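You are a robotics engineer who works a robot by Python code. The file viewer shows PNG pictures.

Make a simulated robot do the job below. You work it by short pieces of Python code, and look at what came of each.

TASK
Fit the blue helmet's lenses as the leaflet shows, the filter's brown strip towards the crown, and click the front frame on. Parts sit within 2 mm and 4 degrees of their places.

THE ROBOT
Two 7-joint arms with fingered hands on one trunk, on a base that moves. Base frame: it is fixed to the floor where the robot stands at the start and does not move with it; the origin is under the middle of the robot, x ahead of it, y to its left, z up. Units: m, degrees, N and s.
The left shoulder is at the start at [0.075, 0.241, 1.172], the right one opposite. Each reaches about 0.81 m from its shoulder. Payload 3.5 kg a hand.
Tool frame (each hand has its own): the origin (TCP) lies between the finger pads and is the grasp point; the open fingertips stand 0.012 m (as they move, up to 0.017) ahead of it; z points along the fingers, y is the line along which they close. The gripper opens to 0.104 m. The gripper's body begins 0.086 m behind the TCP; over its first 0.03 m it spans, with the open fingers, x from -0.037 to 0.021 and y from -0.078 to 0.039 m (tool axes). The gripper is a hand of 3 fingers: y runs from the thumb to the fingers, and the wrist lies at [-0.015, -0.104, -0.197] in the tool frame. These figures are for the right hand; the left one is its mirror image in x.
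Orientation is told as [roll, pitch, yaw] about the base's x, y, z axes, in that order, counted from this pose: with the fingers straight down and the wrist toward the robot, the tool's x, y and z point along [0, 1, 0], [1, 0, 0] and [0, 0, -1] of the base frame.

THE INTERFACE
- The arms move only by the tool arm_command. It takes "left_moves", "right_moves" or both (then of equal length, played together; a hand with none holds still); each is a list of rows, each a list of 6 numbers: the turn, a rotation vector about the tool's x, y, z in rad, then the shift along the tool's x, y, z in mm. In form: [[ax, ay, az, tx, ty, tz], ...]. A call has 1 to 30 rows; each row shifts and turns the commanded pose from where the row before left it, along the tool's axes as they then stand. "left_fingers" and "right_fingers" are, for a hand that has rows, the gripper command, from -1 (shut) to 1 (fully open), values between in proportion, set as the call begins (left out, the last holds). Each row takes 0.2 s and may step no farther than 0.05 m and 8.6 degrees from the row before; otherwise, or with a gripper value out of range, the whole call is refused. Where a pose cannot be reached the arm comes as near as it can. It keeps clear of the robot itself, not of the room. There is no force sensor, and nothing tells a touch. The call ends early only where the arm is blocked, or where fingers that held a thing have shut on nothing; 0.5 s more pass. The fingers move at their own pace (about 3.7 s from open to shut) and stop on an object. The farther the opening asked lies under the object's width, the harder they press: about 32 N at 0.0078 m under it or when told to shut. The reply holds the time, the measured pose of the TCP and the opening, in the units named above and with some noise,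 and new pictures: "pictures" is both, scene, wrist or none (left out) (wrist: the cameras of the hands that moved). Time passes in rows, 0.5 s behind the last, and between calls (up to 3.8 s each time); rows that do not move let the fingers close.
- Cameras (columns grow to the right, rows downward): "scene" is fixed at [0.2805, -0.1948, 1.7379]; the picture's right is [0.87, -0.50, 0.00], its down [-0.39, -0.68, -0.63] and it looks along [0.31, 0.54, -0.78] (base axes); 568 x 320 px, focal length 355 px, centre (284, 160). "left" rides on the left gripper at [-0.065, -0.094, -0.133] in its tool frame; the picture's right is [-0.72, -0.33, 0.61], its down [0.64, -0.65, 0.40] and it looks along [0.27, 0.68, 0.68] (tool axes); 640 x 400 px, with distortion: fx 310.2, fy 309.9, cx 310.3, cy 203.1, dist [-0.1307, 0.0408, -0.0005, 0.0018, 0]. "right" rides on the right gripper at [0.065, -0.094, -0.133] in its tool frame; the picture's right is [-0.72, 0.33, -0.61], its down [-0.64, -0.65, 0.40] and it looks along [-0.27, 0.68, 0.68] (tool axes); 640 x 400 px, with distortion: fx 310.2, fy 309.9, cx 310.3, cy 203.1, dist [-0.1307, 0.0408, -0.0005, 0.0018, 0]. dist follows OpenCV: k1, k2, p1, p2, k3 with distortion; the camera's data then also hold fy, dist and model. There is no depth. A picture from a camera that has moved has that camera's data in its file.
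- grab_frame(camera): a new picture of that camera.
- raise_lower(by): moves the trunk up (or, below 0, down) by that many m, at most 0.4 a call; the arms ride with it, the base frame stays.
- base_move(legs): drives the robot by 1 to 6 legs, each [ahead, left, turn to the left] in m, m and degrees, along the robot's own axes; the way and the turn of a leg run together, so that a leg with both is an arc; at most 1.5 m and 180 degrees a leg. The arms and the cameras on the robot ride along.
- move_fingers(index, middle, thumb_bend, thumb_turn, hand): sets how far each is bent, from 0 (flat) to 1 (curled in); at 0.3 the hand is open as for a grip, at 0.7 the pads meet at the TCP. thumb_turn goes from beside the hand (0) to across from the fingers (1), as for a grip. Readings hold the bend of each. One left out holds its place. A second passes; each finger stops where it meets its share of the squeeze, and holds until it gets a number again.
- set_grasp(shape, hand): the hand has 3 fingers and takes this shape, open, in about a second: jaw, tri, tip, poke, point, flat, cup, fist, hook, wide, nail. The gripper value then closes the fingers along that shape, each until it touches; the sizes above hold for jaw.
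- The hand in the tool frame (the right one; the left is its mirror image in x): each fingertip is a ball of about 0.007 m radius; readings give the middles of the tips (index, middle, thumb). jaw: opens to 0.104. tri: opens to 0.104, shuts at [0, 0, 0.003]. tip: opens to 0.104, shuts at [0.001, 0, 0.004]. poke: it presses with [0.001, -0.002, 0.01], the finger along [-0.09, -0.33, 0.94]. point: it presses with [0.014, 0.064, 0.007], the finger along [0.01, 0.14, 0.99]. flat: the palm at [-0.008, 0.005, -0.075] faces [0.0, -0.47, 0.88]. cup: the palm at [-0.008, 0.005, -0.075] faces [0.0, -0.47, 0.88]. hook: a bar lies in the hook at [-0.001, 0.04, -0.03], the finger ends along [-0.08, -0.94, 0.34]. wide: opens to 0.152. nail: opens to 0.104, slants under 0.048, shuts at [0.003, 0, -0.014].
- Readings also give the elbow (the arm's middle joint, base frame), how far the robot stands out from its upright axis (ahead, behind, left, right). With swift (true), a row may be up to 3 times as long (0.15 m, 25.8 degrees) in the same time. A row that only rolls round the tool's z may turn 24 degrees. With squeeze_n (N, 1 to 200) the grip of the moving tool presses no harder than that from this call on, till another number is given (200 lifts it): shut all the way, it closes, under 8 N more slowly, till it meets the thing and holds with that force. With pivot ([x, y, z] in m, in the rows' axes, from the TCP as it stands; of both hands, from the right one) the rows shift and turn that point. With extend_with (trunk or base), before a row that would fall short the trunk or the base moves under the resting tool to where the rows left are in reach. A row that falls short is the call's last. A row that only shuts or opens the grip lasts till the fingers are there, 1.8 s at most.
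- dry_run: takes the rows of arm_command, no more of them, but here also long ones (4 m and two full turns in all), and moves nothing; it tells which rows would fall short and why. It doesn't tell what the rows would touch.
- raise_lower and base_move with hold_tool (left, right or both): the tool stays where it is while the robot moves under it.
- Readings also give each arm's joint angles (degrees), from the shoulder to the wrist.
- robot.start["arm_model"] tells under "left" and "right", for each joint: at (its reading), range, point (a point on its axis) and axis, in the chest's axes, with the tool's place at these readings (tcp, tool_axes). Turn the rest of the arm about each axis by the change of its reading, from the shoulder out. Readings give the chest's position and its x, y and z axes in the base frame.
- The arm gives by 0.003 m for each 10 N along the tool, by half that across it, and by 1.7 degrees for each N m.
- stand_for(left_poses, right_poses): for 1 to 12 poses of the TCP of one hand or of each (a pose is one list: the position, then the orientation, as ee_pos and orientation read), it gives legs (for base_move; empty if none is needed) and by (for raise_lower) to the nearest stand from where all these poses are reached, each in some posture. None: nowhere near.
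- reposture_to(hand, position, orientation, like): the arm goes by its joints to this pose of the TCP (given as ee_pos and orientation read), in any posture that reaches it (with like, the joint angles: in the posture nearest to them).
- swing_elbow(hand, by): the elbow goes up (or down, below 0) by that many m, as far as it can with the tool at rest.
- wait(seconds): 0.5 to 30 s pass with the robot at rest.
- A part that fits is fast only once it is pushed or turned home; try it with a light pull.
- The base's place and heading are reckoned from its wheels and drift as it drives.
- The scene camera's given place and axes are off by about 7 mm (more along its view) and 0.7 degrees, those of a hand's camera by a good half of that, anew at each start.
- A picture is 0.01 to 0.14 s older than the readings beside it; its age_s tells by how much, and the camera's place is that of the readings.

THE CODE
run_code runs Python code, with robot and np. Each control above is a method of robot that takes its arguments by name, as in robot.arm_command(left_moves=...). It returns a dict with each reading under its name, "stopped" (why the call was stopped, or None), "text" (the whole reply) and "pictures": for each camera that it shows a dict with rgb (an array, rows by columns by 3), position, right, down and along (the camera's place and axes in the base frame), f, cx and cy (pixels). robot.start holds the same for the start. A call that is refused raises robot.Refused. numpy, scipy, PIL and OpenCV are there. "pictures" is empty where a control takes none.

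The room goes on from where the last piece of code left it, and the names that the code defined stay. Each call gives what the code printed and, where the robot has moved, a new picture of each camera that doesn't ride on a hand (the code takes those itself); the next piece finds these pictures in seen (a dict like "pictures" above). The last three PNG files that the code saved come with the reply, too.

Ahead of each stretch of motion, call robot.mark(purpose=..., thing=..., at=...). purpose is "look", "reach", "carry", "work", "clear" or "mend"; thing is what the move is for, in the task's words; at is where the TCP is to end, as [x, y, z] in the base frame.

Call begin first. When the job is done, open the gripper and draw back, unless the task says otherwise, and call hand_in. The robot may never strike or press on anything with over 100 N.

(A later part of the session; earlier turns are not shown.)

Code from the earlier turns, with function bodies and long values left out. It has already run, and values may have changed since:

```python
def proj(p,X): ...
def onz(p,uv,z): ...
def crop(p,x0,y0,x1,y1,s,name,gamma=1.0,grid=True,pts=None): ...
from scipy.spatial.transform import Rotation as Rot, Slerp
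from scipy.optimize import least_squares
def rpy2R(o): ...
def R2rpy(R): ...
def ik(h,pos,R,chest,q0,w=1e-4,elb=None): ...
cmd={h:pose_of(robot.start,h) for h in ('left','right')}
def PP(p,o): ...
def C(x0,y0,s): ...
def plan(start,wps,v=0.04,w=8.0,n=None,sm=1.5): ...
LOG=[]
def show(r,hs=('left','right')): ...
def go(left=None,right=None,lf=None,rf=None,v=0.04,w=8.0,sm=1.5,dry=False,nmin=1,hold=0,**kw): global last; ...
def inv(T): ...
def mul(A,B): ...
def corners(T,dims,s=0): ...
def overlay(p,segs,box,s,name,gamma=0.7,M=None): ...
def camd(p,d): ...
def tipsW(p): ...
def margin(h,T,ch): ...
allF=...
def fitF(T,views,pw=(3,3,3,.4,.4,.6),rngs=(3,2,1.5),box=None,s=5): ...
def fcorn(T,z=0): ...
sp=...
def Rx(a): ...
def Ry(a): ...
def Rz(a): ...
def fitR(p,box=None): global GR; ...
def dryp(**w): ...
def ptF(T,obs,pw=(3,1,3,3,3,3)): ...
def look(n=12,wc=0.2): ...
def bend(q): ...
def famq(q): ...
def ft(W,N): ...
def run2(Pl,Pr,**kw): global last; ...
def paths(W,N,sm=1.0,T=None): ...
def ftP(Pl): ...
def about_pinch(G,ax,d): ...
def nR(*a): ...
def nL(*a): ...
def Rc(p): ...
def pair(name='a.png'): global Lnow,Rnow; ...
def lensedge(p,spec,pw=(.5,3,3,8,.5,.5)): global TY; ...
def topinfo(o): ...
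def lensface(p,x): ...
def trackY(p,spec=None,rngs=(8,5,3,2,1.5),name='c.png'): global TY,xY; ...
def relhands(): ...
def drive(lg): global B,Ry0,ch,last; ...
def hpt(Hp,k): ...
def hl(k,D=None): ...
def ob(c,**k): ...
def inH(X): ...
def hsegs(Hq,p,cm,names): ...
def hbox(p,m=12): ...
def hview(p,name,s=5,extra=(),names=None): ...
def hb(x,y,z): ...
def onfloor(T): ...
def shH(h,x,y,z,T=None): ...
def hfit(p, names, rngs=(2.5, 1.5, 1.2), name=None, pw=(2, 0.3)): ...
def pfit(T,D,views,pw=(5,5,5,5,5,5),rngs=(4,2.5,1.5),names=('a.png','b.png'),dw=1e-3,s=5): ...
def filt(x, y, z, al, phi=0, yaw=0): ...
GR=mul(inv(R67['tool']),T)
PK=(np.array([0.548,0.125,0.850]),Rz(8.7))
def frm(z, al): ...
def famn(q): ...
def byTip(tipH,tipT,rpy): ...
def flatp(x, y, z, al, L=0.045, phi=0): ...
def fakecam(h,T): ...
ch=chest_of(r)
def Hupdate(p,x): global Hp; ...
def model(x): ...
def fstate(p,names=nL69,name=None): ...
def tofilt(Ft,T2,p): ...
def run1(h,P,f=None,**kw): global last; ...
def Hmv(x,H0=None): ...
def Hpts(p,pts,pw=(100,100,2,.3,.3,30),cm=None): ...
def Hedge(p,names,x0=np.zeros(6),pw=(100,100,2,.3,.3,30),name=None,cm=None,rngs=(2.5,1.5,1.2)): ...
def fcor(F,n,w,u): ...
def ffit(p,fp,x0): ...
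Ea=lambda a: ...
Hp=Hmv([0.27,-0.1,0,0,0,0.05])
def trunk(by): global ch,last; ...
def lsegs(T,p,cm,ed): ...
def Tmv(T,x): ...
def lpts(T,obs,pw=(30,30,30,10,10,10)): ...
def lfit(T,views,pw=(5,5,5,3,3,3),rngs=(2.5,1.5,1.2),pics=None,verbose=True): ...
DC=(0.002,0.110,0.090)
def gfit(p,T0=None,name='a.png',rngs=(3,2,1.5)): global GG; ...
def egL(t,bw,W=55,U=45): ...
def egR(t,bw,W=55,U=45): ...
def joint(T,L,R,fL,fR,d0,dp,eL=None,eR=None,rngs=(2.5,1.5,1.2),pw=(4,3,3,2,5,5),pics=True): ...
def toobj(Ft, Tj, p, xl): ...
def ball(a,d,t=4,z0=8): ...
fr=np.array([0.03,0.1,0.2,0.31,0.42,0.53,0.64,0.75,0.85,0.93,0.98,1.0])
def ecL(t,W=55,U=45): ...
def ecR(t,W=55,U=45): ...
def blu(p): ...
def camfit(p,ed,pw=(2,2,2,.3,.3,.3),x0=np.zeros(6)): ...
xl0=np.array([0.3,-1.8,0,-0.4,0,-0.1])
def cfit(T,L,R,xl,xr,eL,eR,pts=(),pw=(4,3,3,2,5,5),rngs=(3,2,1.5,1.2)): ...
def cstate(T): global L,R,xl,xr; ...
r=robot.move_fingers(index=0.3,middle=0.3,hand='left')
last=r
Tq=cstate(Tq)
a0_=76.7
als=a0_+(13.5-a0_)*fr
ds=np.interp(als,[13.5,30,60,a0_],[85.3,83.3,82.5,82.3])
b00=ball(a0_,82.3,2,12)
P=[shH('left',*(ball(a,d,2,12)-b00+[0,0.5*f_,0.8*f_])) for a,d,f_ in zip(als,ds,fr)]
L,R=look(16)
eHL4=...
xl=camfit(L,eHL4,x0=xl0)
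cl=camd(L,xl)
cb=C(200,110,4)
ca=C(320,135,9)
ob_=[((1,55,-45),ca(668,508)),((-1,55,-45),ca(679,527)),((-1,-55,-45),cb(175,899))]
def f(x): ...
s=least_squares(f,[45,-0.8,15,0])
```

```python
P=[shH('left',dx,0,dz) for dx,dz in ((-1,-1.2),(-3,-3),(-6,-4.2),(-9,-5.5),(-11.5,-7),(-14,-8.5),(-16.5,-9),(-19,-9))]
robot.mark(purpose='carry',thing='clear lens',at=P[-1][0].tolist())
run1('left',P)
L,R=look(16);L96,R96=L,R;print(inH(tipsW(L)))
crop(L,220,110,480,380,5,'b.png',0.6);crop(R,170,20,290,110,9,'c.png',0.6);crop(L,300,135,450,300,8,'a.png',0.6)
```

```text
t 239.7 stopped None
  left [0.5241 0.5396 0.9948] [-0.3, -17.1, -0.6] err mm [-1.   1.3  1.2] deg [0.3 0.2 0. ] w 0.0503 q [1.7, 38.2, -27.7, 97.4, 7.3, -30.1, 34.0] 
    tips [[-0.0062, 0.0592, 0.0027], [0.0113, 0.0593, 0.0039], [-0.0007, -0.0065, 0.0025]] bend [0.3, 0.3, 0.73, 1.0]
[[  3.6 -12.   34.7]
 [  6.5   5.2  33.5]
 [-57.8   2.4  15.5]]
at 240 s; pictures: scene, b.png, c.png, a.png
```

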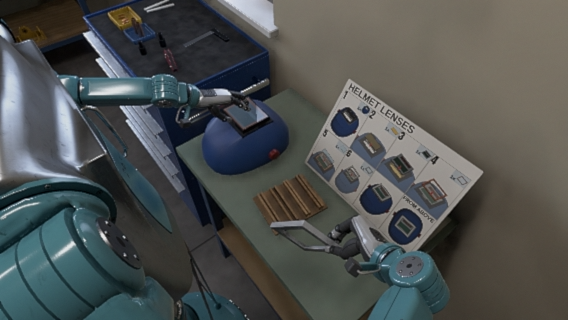

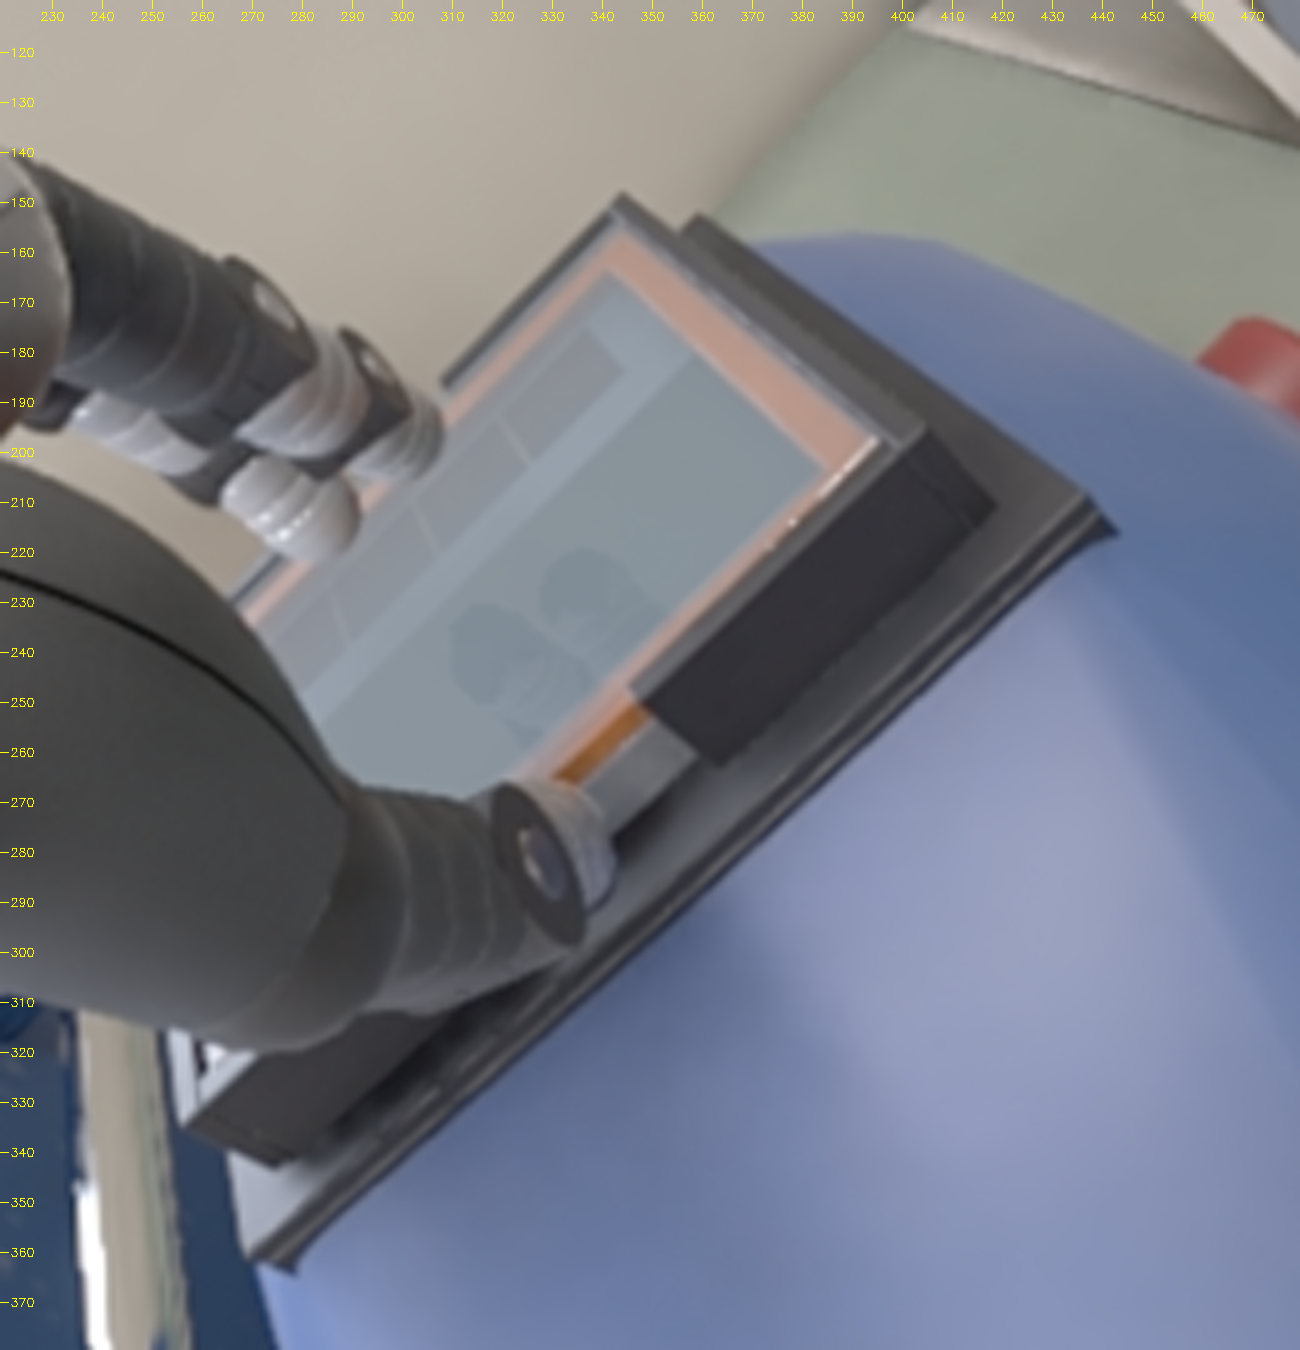

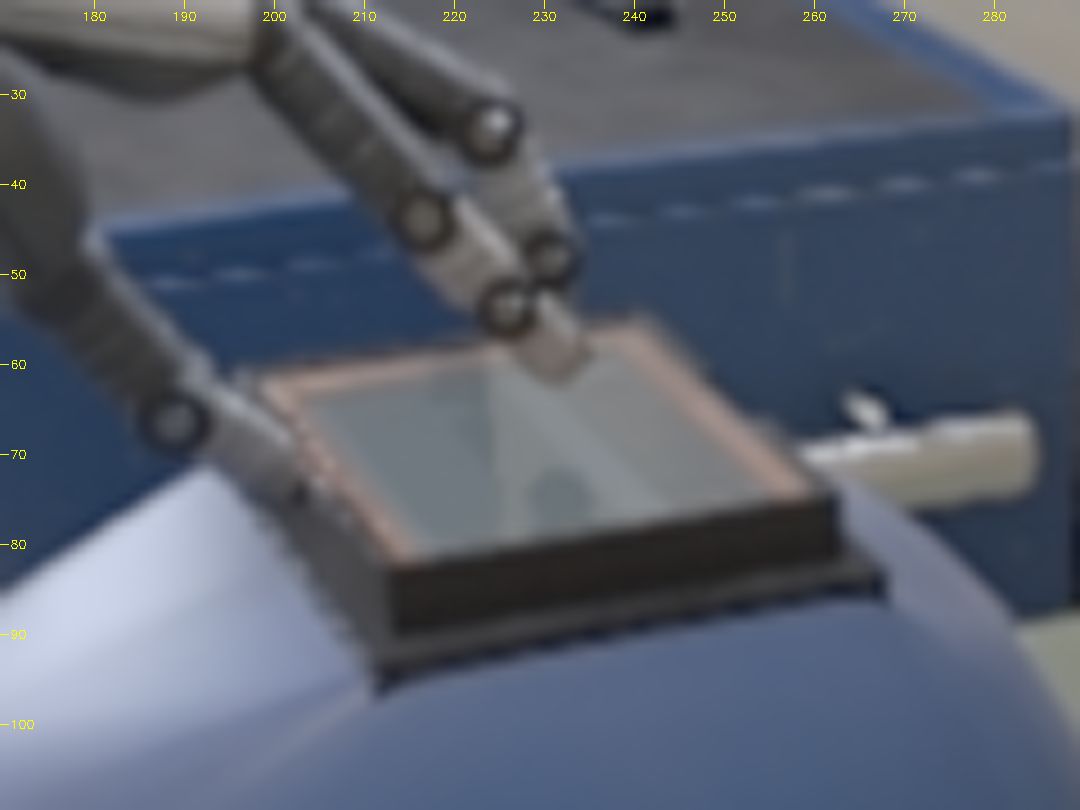

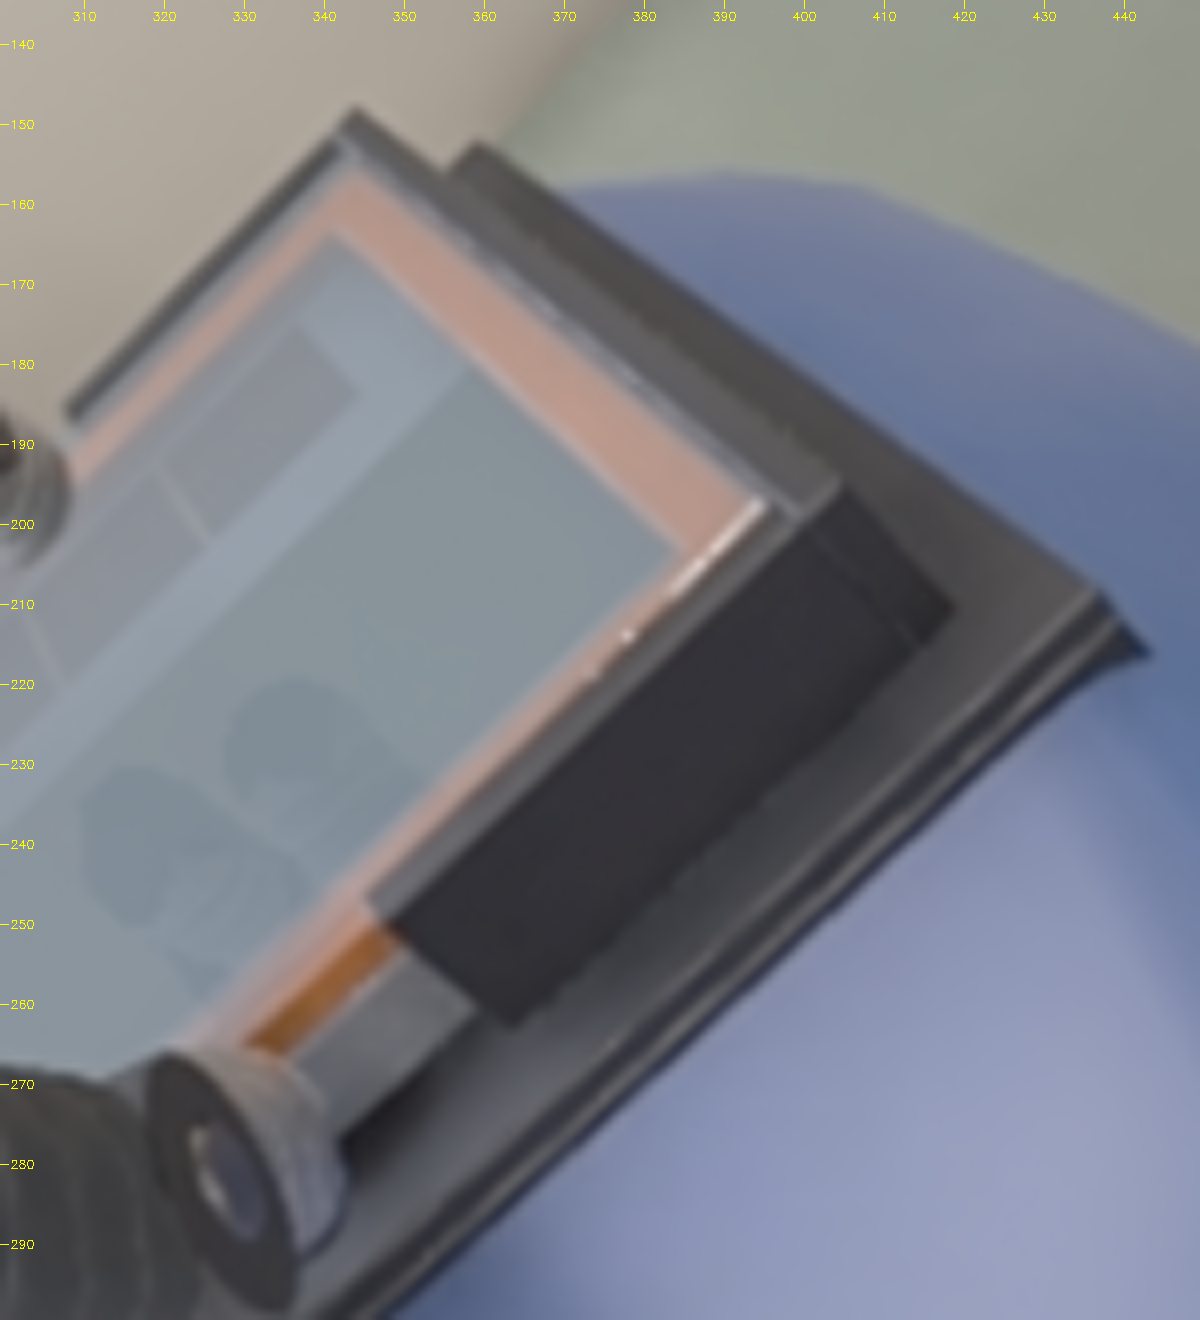

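```python
print(sp,allF,PK,GR)
Tfr=fitR(R,(135,125,345,310));print(GR,((tipsW(R)-Tfr[0])@Tfr[1]*1e3).round(1))
print(last['right_joint angles'],robot.start['arm_model']['right']['range'])
```

```text
[('to', 'R', 0.35, 0.97), ('bo', 'R', 0.25, 0.97), ('ti', 'R', 0.25, 0.95), ('to', 'F', 0.05, 0.95), ('ti', 'F', 0.05, 0.95), ('to', 'L', 0.05, 0.95), ('ti', 'L', 0.05, 0.95), ('ti', 'N', 0.05, 0.6), ('to', 'N', 0.05, 0.5)] [('to', 'L', 0.02, 0.98), ('to', 'N', 0.02, 0.98), ('to', 'R', 0.02, 0.98), ('to', 'F', 0.02, 0.98), ('ti', 'L', 0.02, 0.98), ('ti', 'N', 0.02, 0.98), ('ti', 'R', 0.02, 0.98), ('ti', 'F', 0.02, 0.98), ('bo', 'L', 0.02, 0.98), ('bo', 'N', 0.02, 0.98), ('bo', 'R', 0.02, 0.98), ('bo', 'F', 0.02, 0.98)] (array([0.548, 0.125, 0.85 ]), array([[ 0.9885, -0.1513,  0.    ],
       [ 0.1513,  0.9885,  0.    ],
       [ 0.    ,  0.    ,  1.    ]])) (array([0.0327, 0.0113, 0.0523]), array([[ 0.9989,  0.0456,  0.0119],
       [-0.0006,  0.2662, -0.9639],
       [-0.0471,  0.9629,  0.2659]]))
frame change [-0.63  0.64 -0.7   0.03 -1.29  0.84] tip [0.0886 0.0283 0.1135]
(array([0.0321, 0.0121, 0.0528]), array([[ 0.9995,  0.0309, -0.0106],
       [-0.0184,  0.2657, -0.9639],
       [-0.027 ,  0.9636,  0.2662]])) [[-24.8 -50.9  -5. ]
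 [-41.  -52.1  -4.2]
 [-29.4 -54.8   6.2]]
[12.1, 48.1, -20.7, 91.1, 96.3, -66.9, -23.3] [[-66.0, 170.0], [-23.0, 147.0], [-147.0, 147.0], [2.0, 144.0], [-164.0, 164.0], [-115.0, 115.0], [-172.0, 172.0]]
at 240 s; pictures: a.png
```

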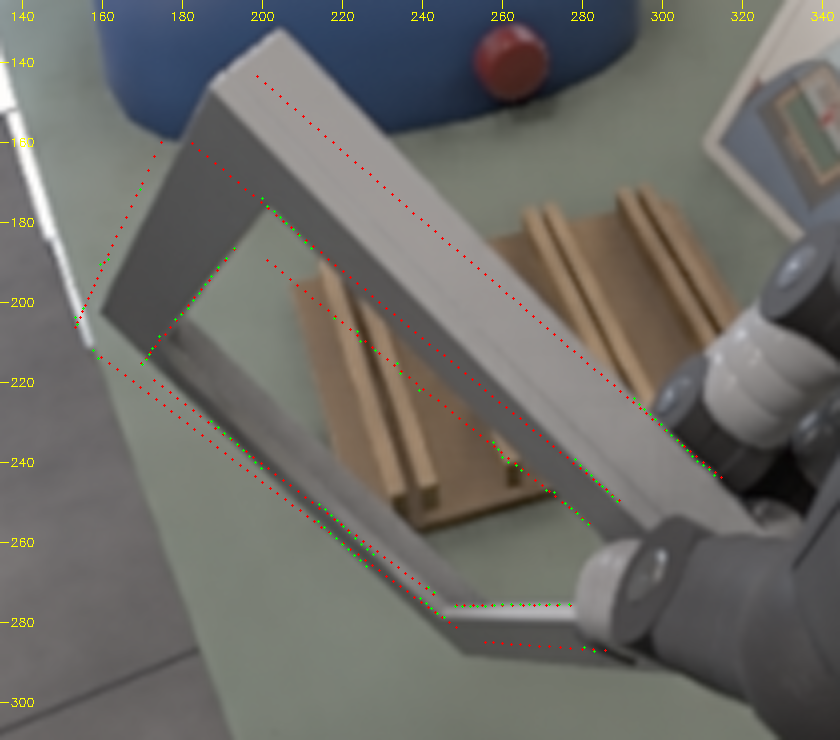

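```python
cf=C(135,125,4)
Tfr=ptF(Tfr,[(R,'FRo',cf(210,90)),(R,'FRb',cf(281,27)),(R,'FLo',cf(100,313)),(R,'NLo',cf(466,654)),(R,'FRi',cf(273,205)),(R,'NLi',cf(443,618))],pw=(8,8,8,8,8,8))
GR=mul(inv(R['tool']),Tfr);Tfr=fitR(R,(135,125,345,310));print(GR,((tipsW(R)-Tfr[0])@Tfr[1]*1e3).round(1))
qR=np.array(last['right_joint angles']);qL=np.array(last['left_joint angles'])
GW=(np.array([0,0,-0.005]),rpy2R((0,0,0)))   # left tool in the frame
for pos in ((0.56,0.26,0.97),(0.52,0.22,0.99)):
  for yw in (-20,0,15):
    for pit,rol in ((0,0),(-20,0),(-20,-15),(0,-15)):
        Fh=(np.array(pos),Rz(yw)@Ry(pit)@Rx(rol));TRh=mul(Fh,inv(GR));TLh=mul(Fh,GW)
        q=qR.copy();er=0
        for T_ in plan(cmd['right'],[TRh],n=8): q,e1=ik('right',T_[0],T_[1],ch,q);er=max(er,e1)
        q2,e2=ik('left',TLh[0],TLh[1],ch,np.array([20,5,-45,80,-5,-55,45.]))
        print(pos,yw,pit,rol,'R',q.round().astype(int).tolist(),round(er,3),margin('right',TRh,ch).round(3),int(np.degrees(Rot.from_matrix(cmd['right'][1].T@TRh[1]).magnitude())),'L',q2.round().astype(int).tolist(),round(e2,3),margin('left',TLh,ch).round(3))
```

```text
pt [-0.3   1.24 -2.11  0.24  5.67  0.52] [ 0.3 -1.2  0.1  0.6 -0.1  0.   0.2  0.6 -0.5  0.9 -0.  -0.9]
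frame change [ 0.29 -0.62  0.46 -0.02  0.24  0.17] tip [0.0877 0.0354 0.1129]
(array([0.0322, 0.0139, 0.0529]), array([[ 0.9956,  0.019 ,  0.0923],
       [ 0.0841,  0.2616, -0.9615],
       [-0.0424,  0.965 ,  0.2588]])) [[-25.  -51.2  -5.7]
 [-41.2 -52.2  -6.6]
 [-30.8 -55.1   5. ]]
(0.56, 0.26, 0.97) -20 0 0 R [2, 16, -29, 67, 109, -35, 65] 0.0 0.068 133 L [26, 6, -54, 76, 10, -53, 25] 0.0 0.09
(0.56, 0.26, 0.97) -20 -20 0 R [0, 10, -22, 62, 113, -33, 35] 0.0 0.056 117 L [16, 11, -53, 80, -13, -30, 40] 0.0 0.102
(0.56, 0.26, 0.97) -20 -20 -15 R [-9, 6, -16, 85, 53, -32, 87] 0.0 0.116 120 L [25, 19, -63, 76, 10, -17, 41] 0.0 0.09
(0.56, 0.26, 0.97) -20 0 -15 R [-2, 16, -25, 87, 60, -41, 111] 0.0 0.12 134 L [27, 9, -50, 73, 31, -45, 16] 0.0 0.081
(0.56, 0.26, 0.97) 0 0 0 R [19, 14, -29, 43, 107, -62, 56] 0.0 0.021 123 L [22, -1, -49, 75, -9, -61, 44] 0.0 0.087
(0.56, 0.26, 0.97) 0 -20 0 R [19, 11, -24, 36, 111, -59, 29] 0.0 0.013 106 L [12, 2, -51, 78, -38, -45, 63] 0.0 0.095
(0.56, 0.26, 0.97) 0 -20 -15 R [8, 20, -31, 72, 84, -41, 67] 0.0 0.079 106 L [8, 4, -41, 80, -22, -28, 52] 0.0 0.1
(0.56, 0.26, 0.97) 0 0 -15 R [15, 22, -33, 70, 84, -54, 88] 0.0 0.074 121 L [20, 5, -45, 78, 5, -50, 42] 0.0 0.095
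(0.56, 0.26, 0.97) 15 0 0 R [38, 7, -28, 11, 99, -77, 42] 0.081 -0.025 116 L [21, -6, -47, 71, -20, -68, 58] 0.0 0.077
(0.56, 0.26, 0.97) 15 -20 0 R [35, 7, -24, 11, 102, -72, 20] 0.101 -0.031 99 L [15, -3, -56, 71, -46, -60, 79] 0.0 0.078
(0.56, 0.26, 0.97) 15 -20 -15 R [22, 18, -32, 52, 93, -58, 49] 0.0 0.036 97 L [7, 0, -44, 78, -44, -41, 78] 0.0 0.094
(0.56, 0.26, 0.97) 15 0 -15 R [29, 17, -35, 47, 89, -69, 69] 0.0 0.028 113 L [15, -1, -41, 78, -12, -56, 58] 0.0 0.096
(0.52, 0.22, 0.99) -20 0 0 R [-8, 25, -30, 82, 111, -32, 68] 0.0 0.106 133 L [22, 5, -56, 86, 3, -61, 30] 0.0 0.118
(0.52, 0.22, 0.99) -20 -20 0 R [-10, 19, -23, 77, 114, -31, 39] 0.0 0.094 117 L [11, 9, -55, 89, -20, -39, 42] 0.0 0.13
(0.52, 0.22, 0.99) -20 -20 -15 R [-19, 12, -14, 98, 55, -33, 89] 0.0 0.157 120 L [16, 16, -57, 87, 2, -26, 40] 0.0 0.123
(0.52, 0.22, 0.99) -20 0 -15 R [-12, 23, -22, 99, 61, -41, 114] 0.0 0.163 134 L [22, 9, -53, 85, 21, -52, 26] 0.0 0.114
(0.52, 0.22, 0.99) 0 0 0 R [8, 25, -30, 64, 110, -58, 63] 0.0 0.06 123 L [17, -3, -52, 84, -15, -69, 47] 0.0 0.111
(0.52, 0.22, 0.99) 0 -20 0 R [6, 21, -26, 60, 112, -55, 38] 0.0 0.052 106 L [8, 1, -56, 85, -42, -54, 64] 0.0 0.116
(0.52, 0.22, 0.99) 0 -20 -15 R [-1, 29, -29, 86, 85, -40, 71] 0.0 0.12 106 L [2, 3, -45, 89, -29, -35, 56] 0.0 0.127
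(0.52, 0.22, 0.99) 0 0 -15 R [5, 32, -32, 85, 86, -53, 92] 0.0 0.116 121 L [14, 3, -47, 88, -2, -58, 47] 0.0 0.124
(0.52, 0.22, 0.99) 15 0 0 R [24, 19, -32, 39, 106, -78, 52] 0.0 0.017 116 L [16, -8, -51, 79, -25, -75, 60] 0.0 0.099
(0.52, 0.22, 0.99) 15 -20 0 R [24, 16, -29, 33, 108, -75, 27] 0.0 0.01 99 L [11, -5, -60, 78, -49, -68, 78] 0.0 0.095
(0.52, 0.22, 0.99) 15 -20 -15 R [11, 28, -31, 72, 94, -56, 56] 0.0 0.078 97 L [4, 0, -51, 85, -47, -50, 80] 0.0 0.116
(0.52, 0.22, 0.99) 15 0 -15 R [18, 28, -35, 69, 91, -69, 77] 0.0 0.072 113 L [10, -3, -45, 87, -18, -63, 60] 0.0 0.122
at 240 s; pictures: a.png
```

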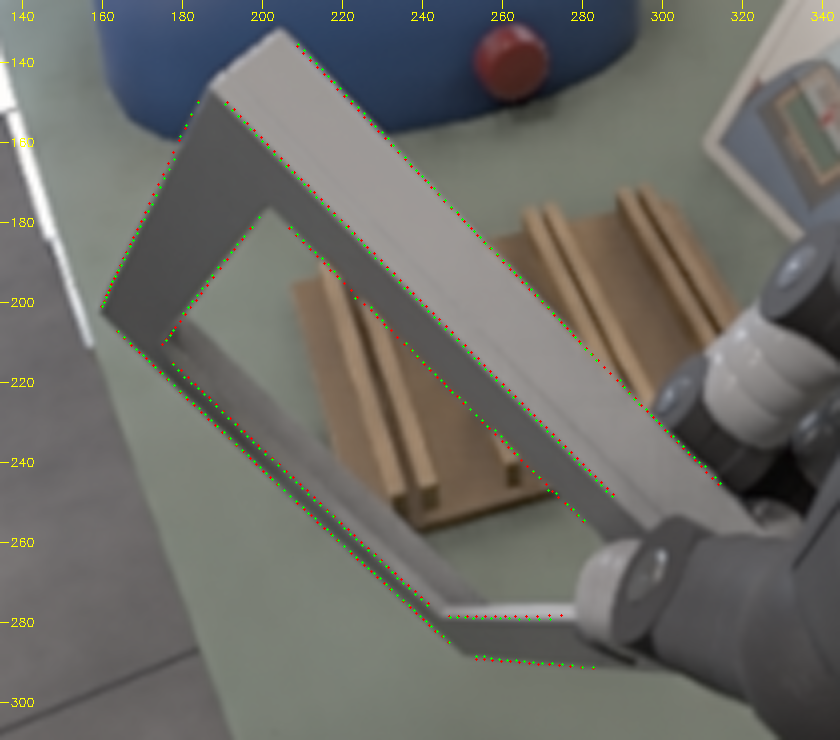

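```python
Fh=(np.array([0.53,0.245,0.96]),Rz(-5)@Ry(-10)@Rx(-10))
w1=PP((0.545,0.515,1.055),(0,-13,-1))
robot.mark(purpose='reach',thing='front frame',at=Fh[0].tolist())
go(left=[shH('left',-2,0,25)+(0.015,),w1],lf=1.0,v=0.025)
L,R=look(16);L97,R97=L,R
crop(L,230,170,490,400,6,'b.png',0.6);crop(R,180,40,280,105,12,'c.png',0.6)
```

```text
6 rows t 241.3 stopped None
  left [0.5466 0.5156 1.0563] [0.3, -13.1, -1.0] err mm [1.6 0.6 1.3] deg [ 0.3 -0.1  0.1] w 0.0975 q [11.2, 40.4, -31.7, 106.3, 14.4, -47.7, 33.7] 
    tips [[-0.0055, 0.0569, 0.0031], [0.0113, 0.0593, 0.0039], [0.0003, -0.059, 0.0017]] bend [0.31, 0.3, 0.34, 0.97]
at 246 s; pictures: scene, b.png, c.png
```

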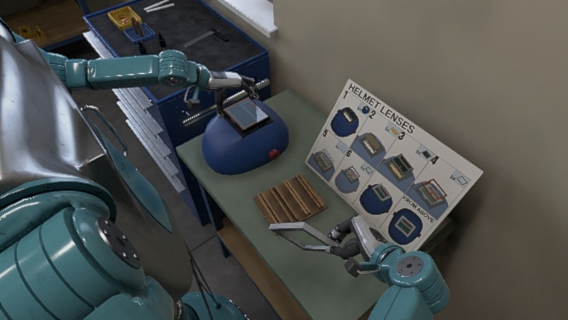

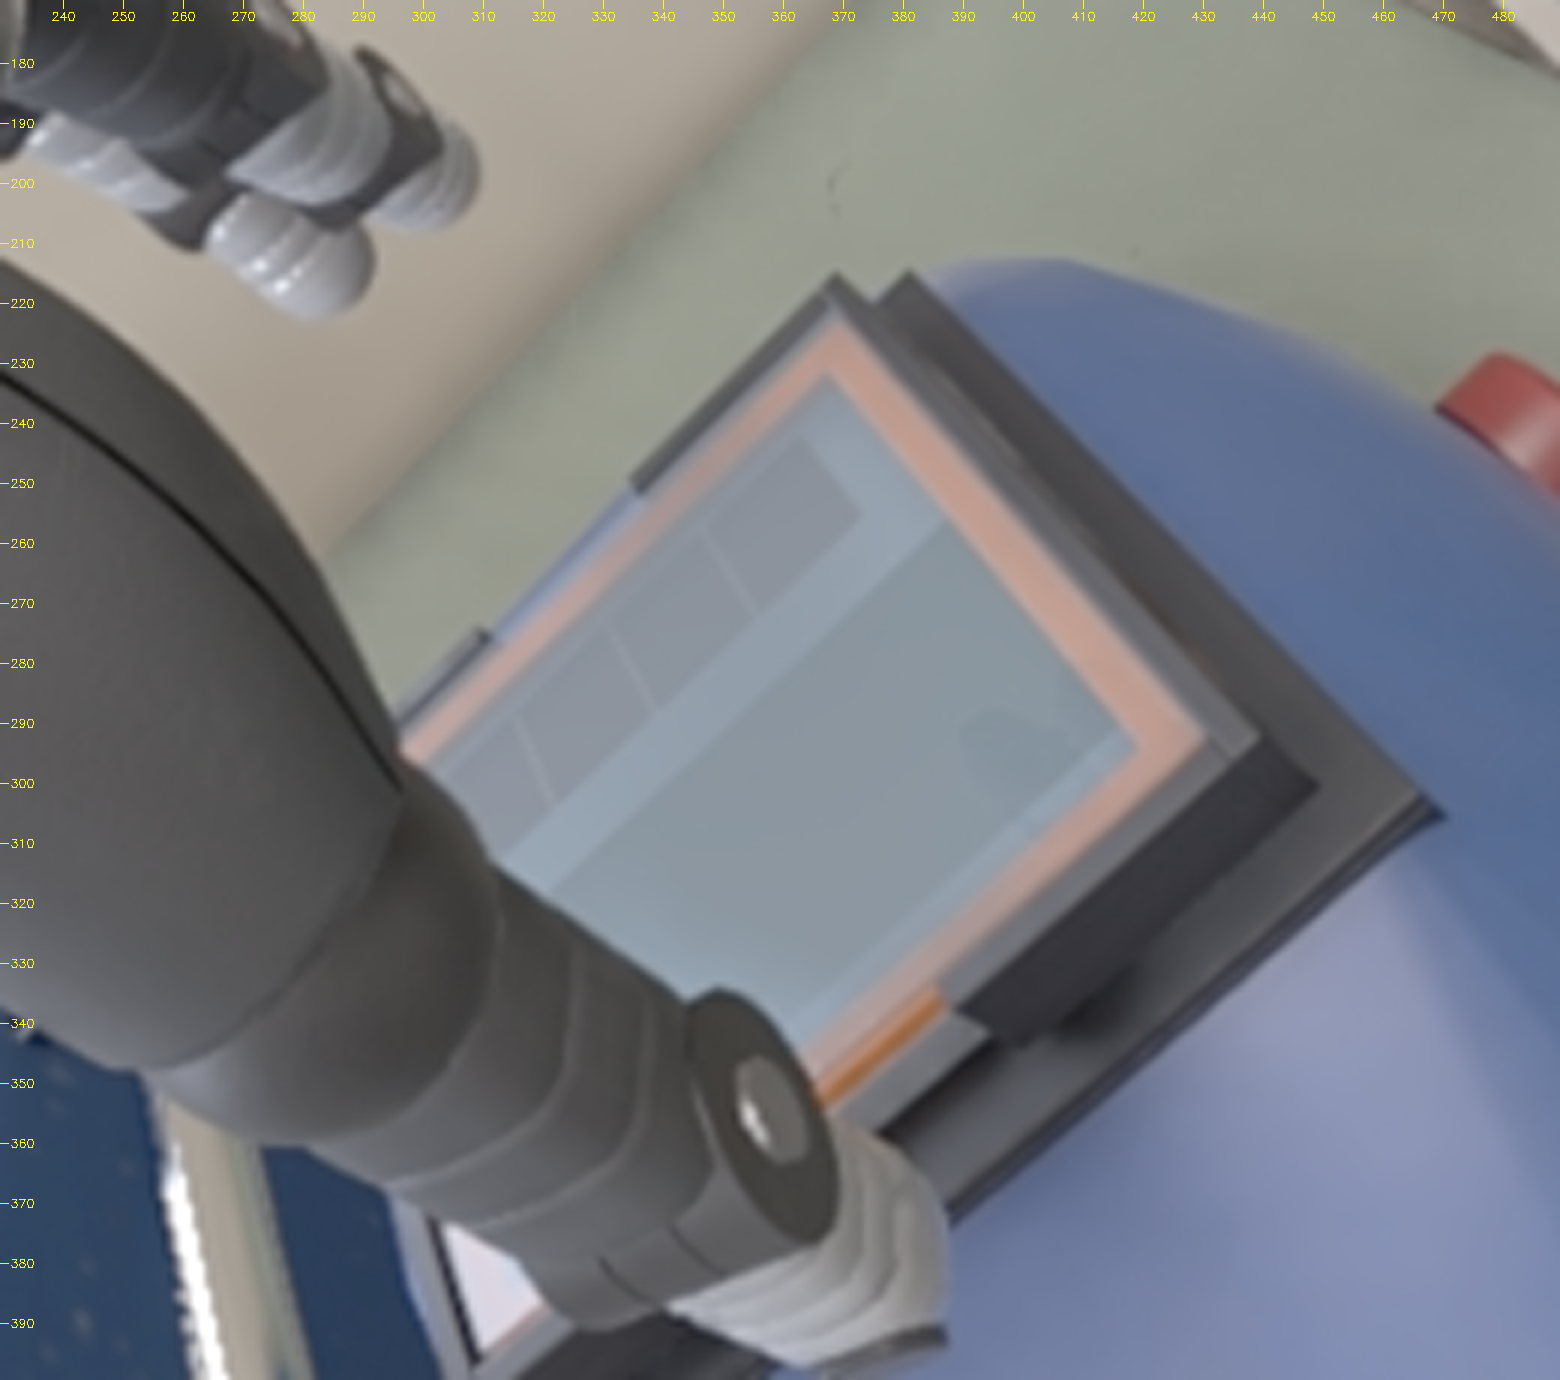

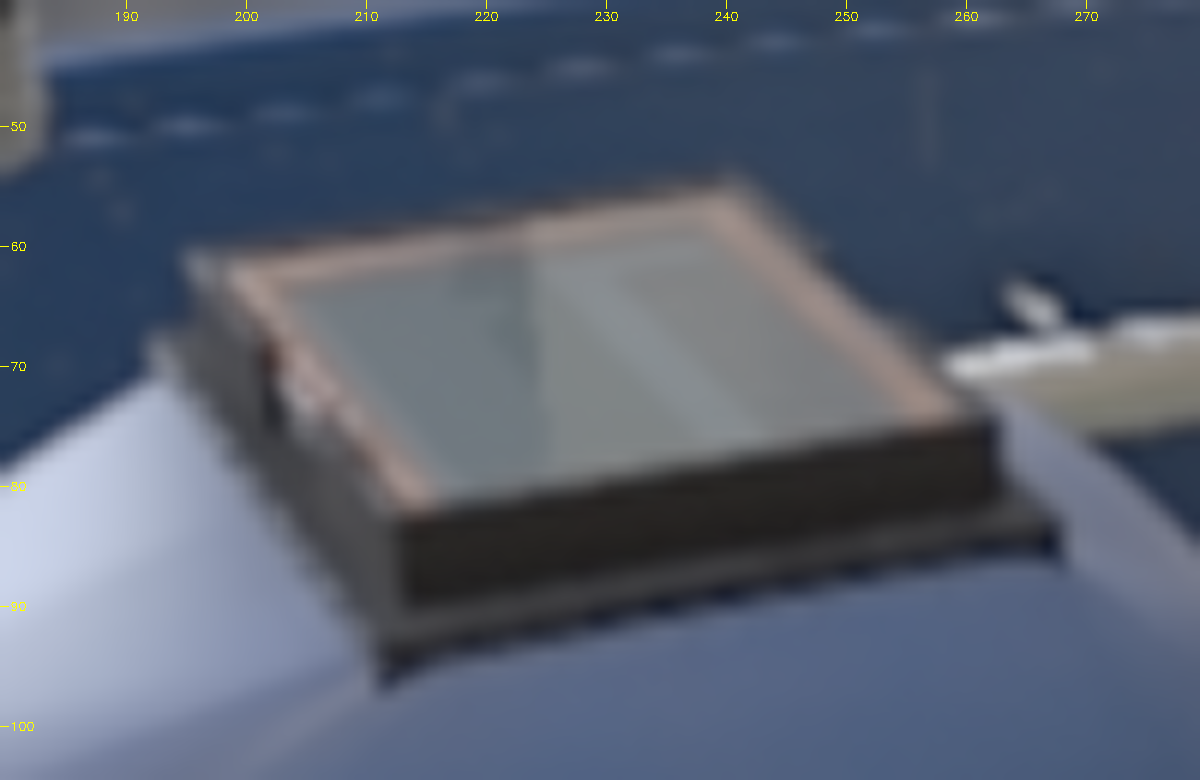

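```python
TRh=mul(Fh,inv(GR));TLp=mul(Fh,(np.array([0,0.005,0.045]),GW[1]))
midL=PP((0.53,0.37,1.06),(-4,-11,-3))
N_=18
Pr=plan(cmd['right'],[TRh],n=N_);Pl=plan(cmd['left'],[midL,TLp+(0.025,)],n=N_)
hp=lambda s:np.array([[0,0,0],[0,-0.04,-0.05],[0,0.035,-0.05],[0,-0.03,-0.11],[0.065*s,-0.094,-0.133],[-0.015*s,-0.104,-0.197]])
for a,b in list(zip(Pl,Pr))[1::2]:
    A_=a[0]+np.r_[hp(-1),[[0,0.085,-0.01],[0,-0.085,-0.01]]]@a[1].T;Fq=mul(b,GR);B_=b[0]+hp(1)@b[1].T;fc=fcorn(Fq)
    print('hands',np.linalg.norm(A_[:,None]-B_,axis=2).min().round(3),'frame',np.linalg.norm(A_[:,None]-fc,axis=2).min().round(3),'low',fc[:,2].min().round(3),B_[:,2].min().round(3),'xmax',fc[:,0].max().round(3),B_[:,0].max().round(3))
print(dryp(left=Pl,right=Pr),TRh[0],R2rpy(TRh[1]))
```

```text
hands 0.426 frame 0.305 low 0.968 1.072 xmax 0.527 0.568
hands 0.375 frame 0.245 low 0.963 1.057 xmax 0.519 0.57
hands 0.327 frame 0.198 low 0.959 1.042 xmax 0.519 0.569
hands 0.276 frame 0.132 low 0.957 1.028 xmax 0.536 0.563
hands 0.229 frame 0.081 low 0.955 1.003 xmax 0.552 0.555
hands 0.184 frame 0.045 low 0.952 0.978 xmax 0.564 0.543
hands 0.14 frame 0.044 low 0.949 0.955 xmax 0.572 0.533
hands 0.1 frame 0.072 low 0.944 0.934 xmax 0.582 0.531
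hands 0.083 frame 0.087 low 0.94 0.923 xmax 0.591 0.528
every row is in reach [0.4937 0.1929 0.9609] [106.8772  74.289   14.5514]
at 248 s; pictures: scene
```

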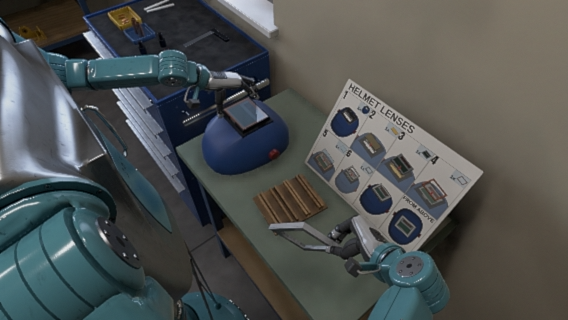

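```python
Pr=plan(cmd['right'],[TRh],n=16,sm=1.2)+[TRh]*2;Pl=plan(cmd['left'],[PP((0.53,0.36,1.085),(-4,-11,-3))+(0.03,),TLp+(0.03,)],n=18)
print(min(np.linalg.norm((a[0]+np.r_[hp(-1),[[0,0.065,0],[0,-0.065,0]]]@a[1].T)[:,None]-fcorn(mul(b,GR)),axis=2).min() for a,b in zip(Pl,Pr)))
robot.mark(purpose='carry',thing='front frame',at=TRh[0].tolist())
if run2(Pl,Pr):
    robot.mark(purpose='reach',thing='front frame',at=Fh[0].tolist())
    r=robot.set_grasp(shape='wide',hand='left');last=r;show(r,['left'])
L,R=look();L98,R98=L,R
crop(L,200,130,560,400,4,'b.png',0.7);crop(R,100,40,400,340,4,'c.png',0.7)
```

```text
0.0684829579679467
t 251.9 stopped None
  left [0.5251 0.2593 1.0019] [-10.1, -10.1, -4.9] err mm [ 1.5  1.  -0.9] deg [-0.1 -0.1  0.1] w 0.0975 q [10.4, 10.1, -46.7, 96.3, -7.0, -51.7, 42.1] 
    tips [[-0.0055, 0.0569, 0.0031], [0.0113, 0.0593, 0.0039], [0.0003, -0.059, 0.0017]] bend [0.31, 0.3, 0.34, 0.97]
  right [0.4916 0.1919 0.9626] [105.7, 74.3, 13.3] err mm [-2.1 -1.   1.7] deg [-0.3 -0.1 -0.1] w 0.0 q [2.5, 22.4, -30.0, 73.9, 91.7, -41.4, 70.0] 
    tips [[0.0058, 0.0039, 0.0031], [-0.0125, 0.0034, 0.0025], [0.0002, -0.0087, 0.0016]] bend [0.71, 0.71, 0.68, 1.0]
t 252.9 stopped None
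  left [0.5253 0.2596 1.002 ] [-10.0, -10.1, -4.9] err mm [ 1.7  1.3 -0.8] deg [-0.  -0.1  0.1] w 0.149 q [10.5, 10.1, -46.7, 96.3, -7.0, -51.7, 42.1] 
    tips [[-0.0064, 0.0827, -0.0146], [0.0112, 0.0809, -0.0115], [-0.0001, -0.0816, -0.0126]] bend [0.15, 0.17, 0.0, 1.0]
at 253 s; pictures: scene, b.png, c.png
```

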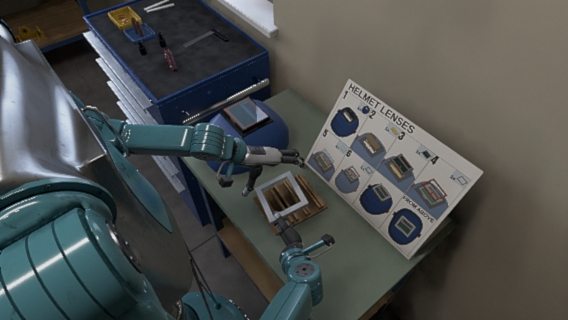

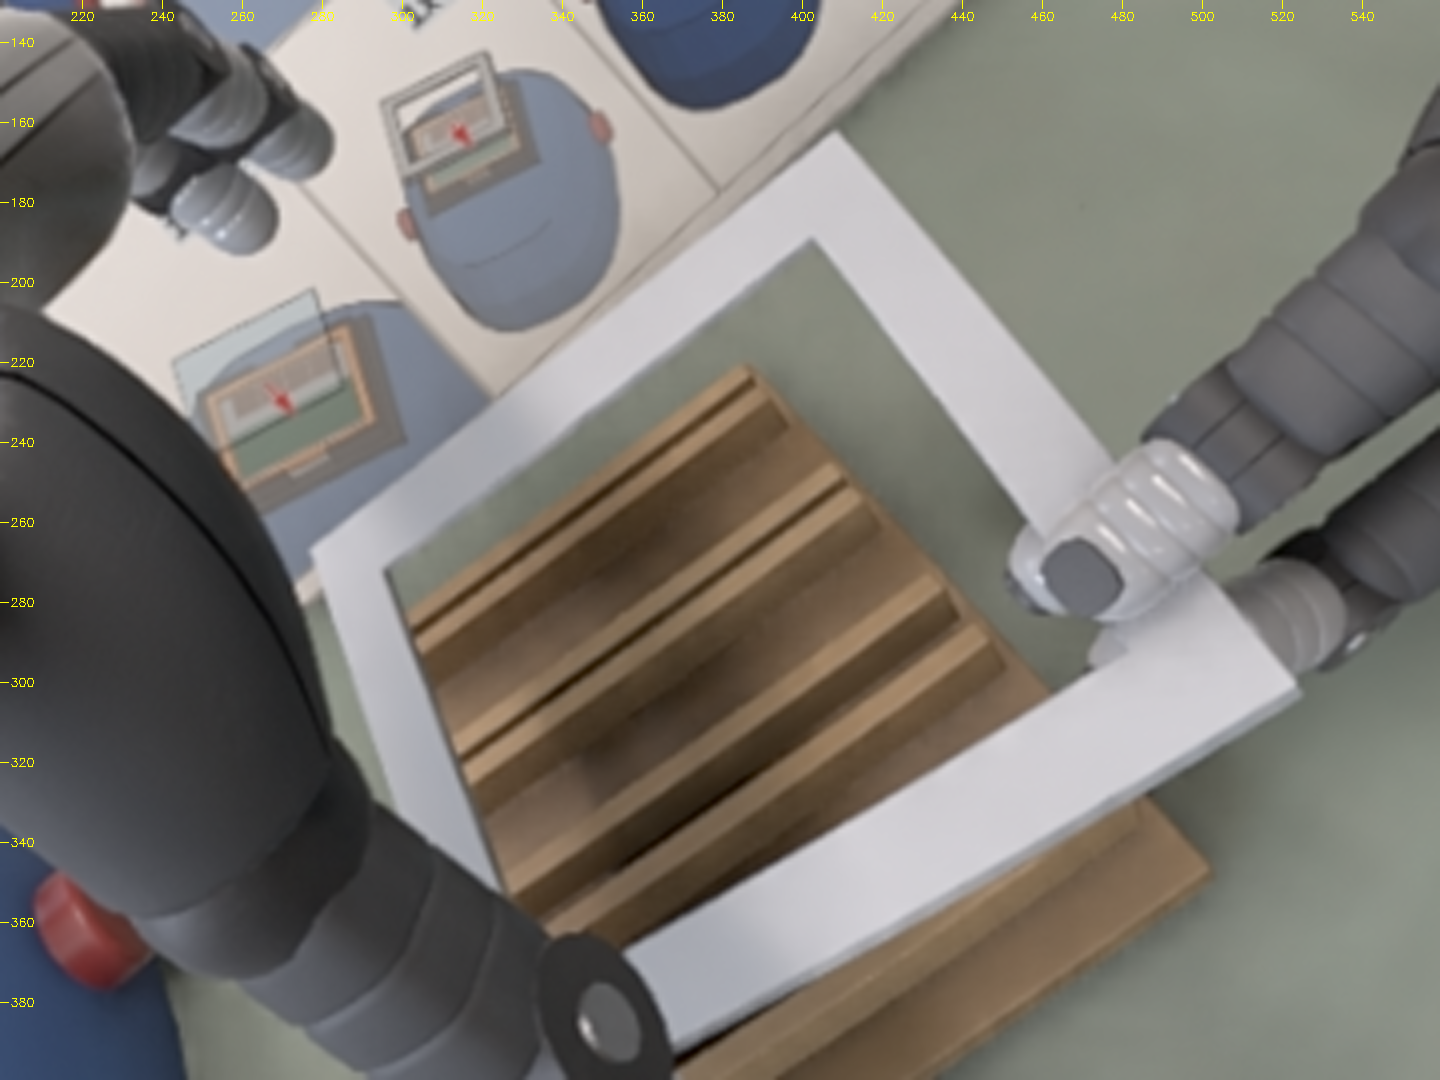

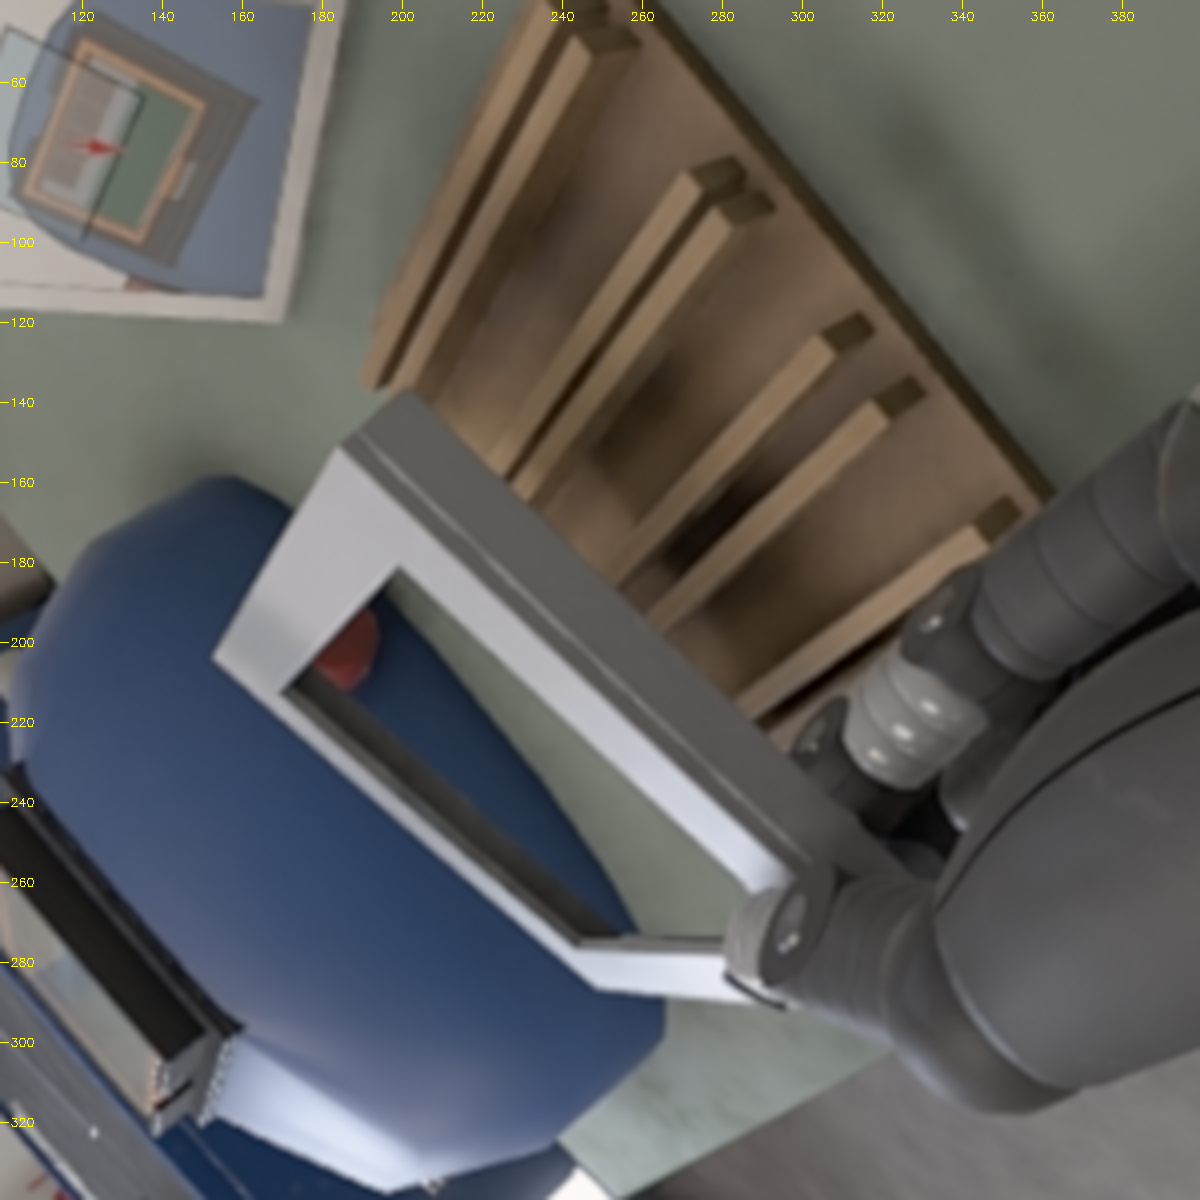

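```python
cL_=C(200,130,4);cR_=C(100,40,4)
Tfr=ptF(mul(R['tool'],GR),[(L,'FRo',cL_(837,129)),(L,'FRi',cL_(813,236)),(L,'FLo',cL_(308,551)),(L,'FLi',cL_(381,568)),(L,'NRo',cL_(1298,685)),(R,'FRo',cR_(340,444)),(R,'FLo',cR_(210,657)),(R,'NLo',cR_(596,990)),(R,'FRi',cR_(398,565))],pw=(8,8,8,8,8,8))
spW=[('to','F',0.05,0.95),('ti','F',0.05,0.95),('to','R',0.42,0.95),('ti','R',0.35,0.95),('to','L',0.05,0.45),('ti','L',0.05,0.8),('ti','N',0.2,0.85),('to','N',0.25,0.95)]
Tfr=fitF(Tfr,[(L,spW),(R,sp)],pw=(3,3,3,2,2,2),box=(200,130,560,400),s=4)
GR=mul(inv(R['tool']),Tfr)
print(Tfr[0],Rot.from_matrix(Tfr[1]).as_euler('xyz',degrees=True))
T1_=fitF(Tfr,[(L,spW)],pw=(3,3,3,2,2,2))
```

```text
pt [ 0.35 -1.17  1.87  0.23 -2.33 -2.03] [-0.6 -0.8 -0.7 -0.2 -0.8 -1.  -0.8 -0.   0.3 -0.1  0.2  0.1  1.2 -0.4  0.1  0.1  1.2  0.1]
LtoF:75/0.09/0.13 LtiF:61/-0.10/0.11 LtoR:41/0.27/0.09 LtiR:35/-0.41/0.07 LtoL:26/0.19/0.09 LtiL:40/-0.40/0.09 LtiN:55/-0.34/0.19 LtoN:55/0.19/0.07 RtoR:69/-0.10/0.00 RboR:74/0.10/0.20 RtiR:51/0.00/0.00 RtoF:27/-0.20/0.00 RtiF:19/0.09/0.00 RtoL:57/-0.20/0.00 RtiL:44/0.30/0.10 RtiN:14/-0.21/0.10 RtoN:15/0.09/0.10
[ 0.08 -0.08 -1.83 -0.05 -0.48  0.22  0.34 -1.1   0.75  0.02  0.17  0.06] [0.11 0.1  0.27 0.16 0.21 0.12]
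tips [[86.2, 4.4, 53.7], [83.7, 21.9, 50.7], [-78.1, 5.3, 59.9]]
[0.5295 0.2432 0.9613] [ -9.8178 -13.2455  -6.3336]
LtoF:75/0.02/0.10 LtiF:61/-0.19/0.11 LtoR:41/0.27/0.10 LtiR:35/-0.33/0.08 LtoL:26/0.27/0.09 LtiL:40/-0.39/0.09 LtiN:55/-0.36/0.19 LtoN:55/0.15/0.08
[ 0.01 -0.03 -0.04  0.12  0.07  0.05  0.    0.    0.    0.    0.    0.  ] [0.14 0.11 0.43 0.29 0.37 0.13]
tips [[86.1, 4.4, 53.8], [83.6, 22.0, 50.8], [-78.2, 5.5, 59.9]]
at 253 s; pictures: a.png
```

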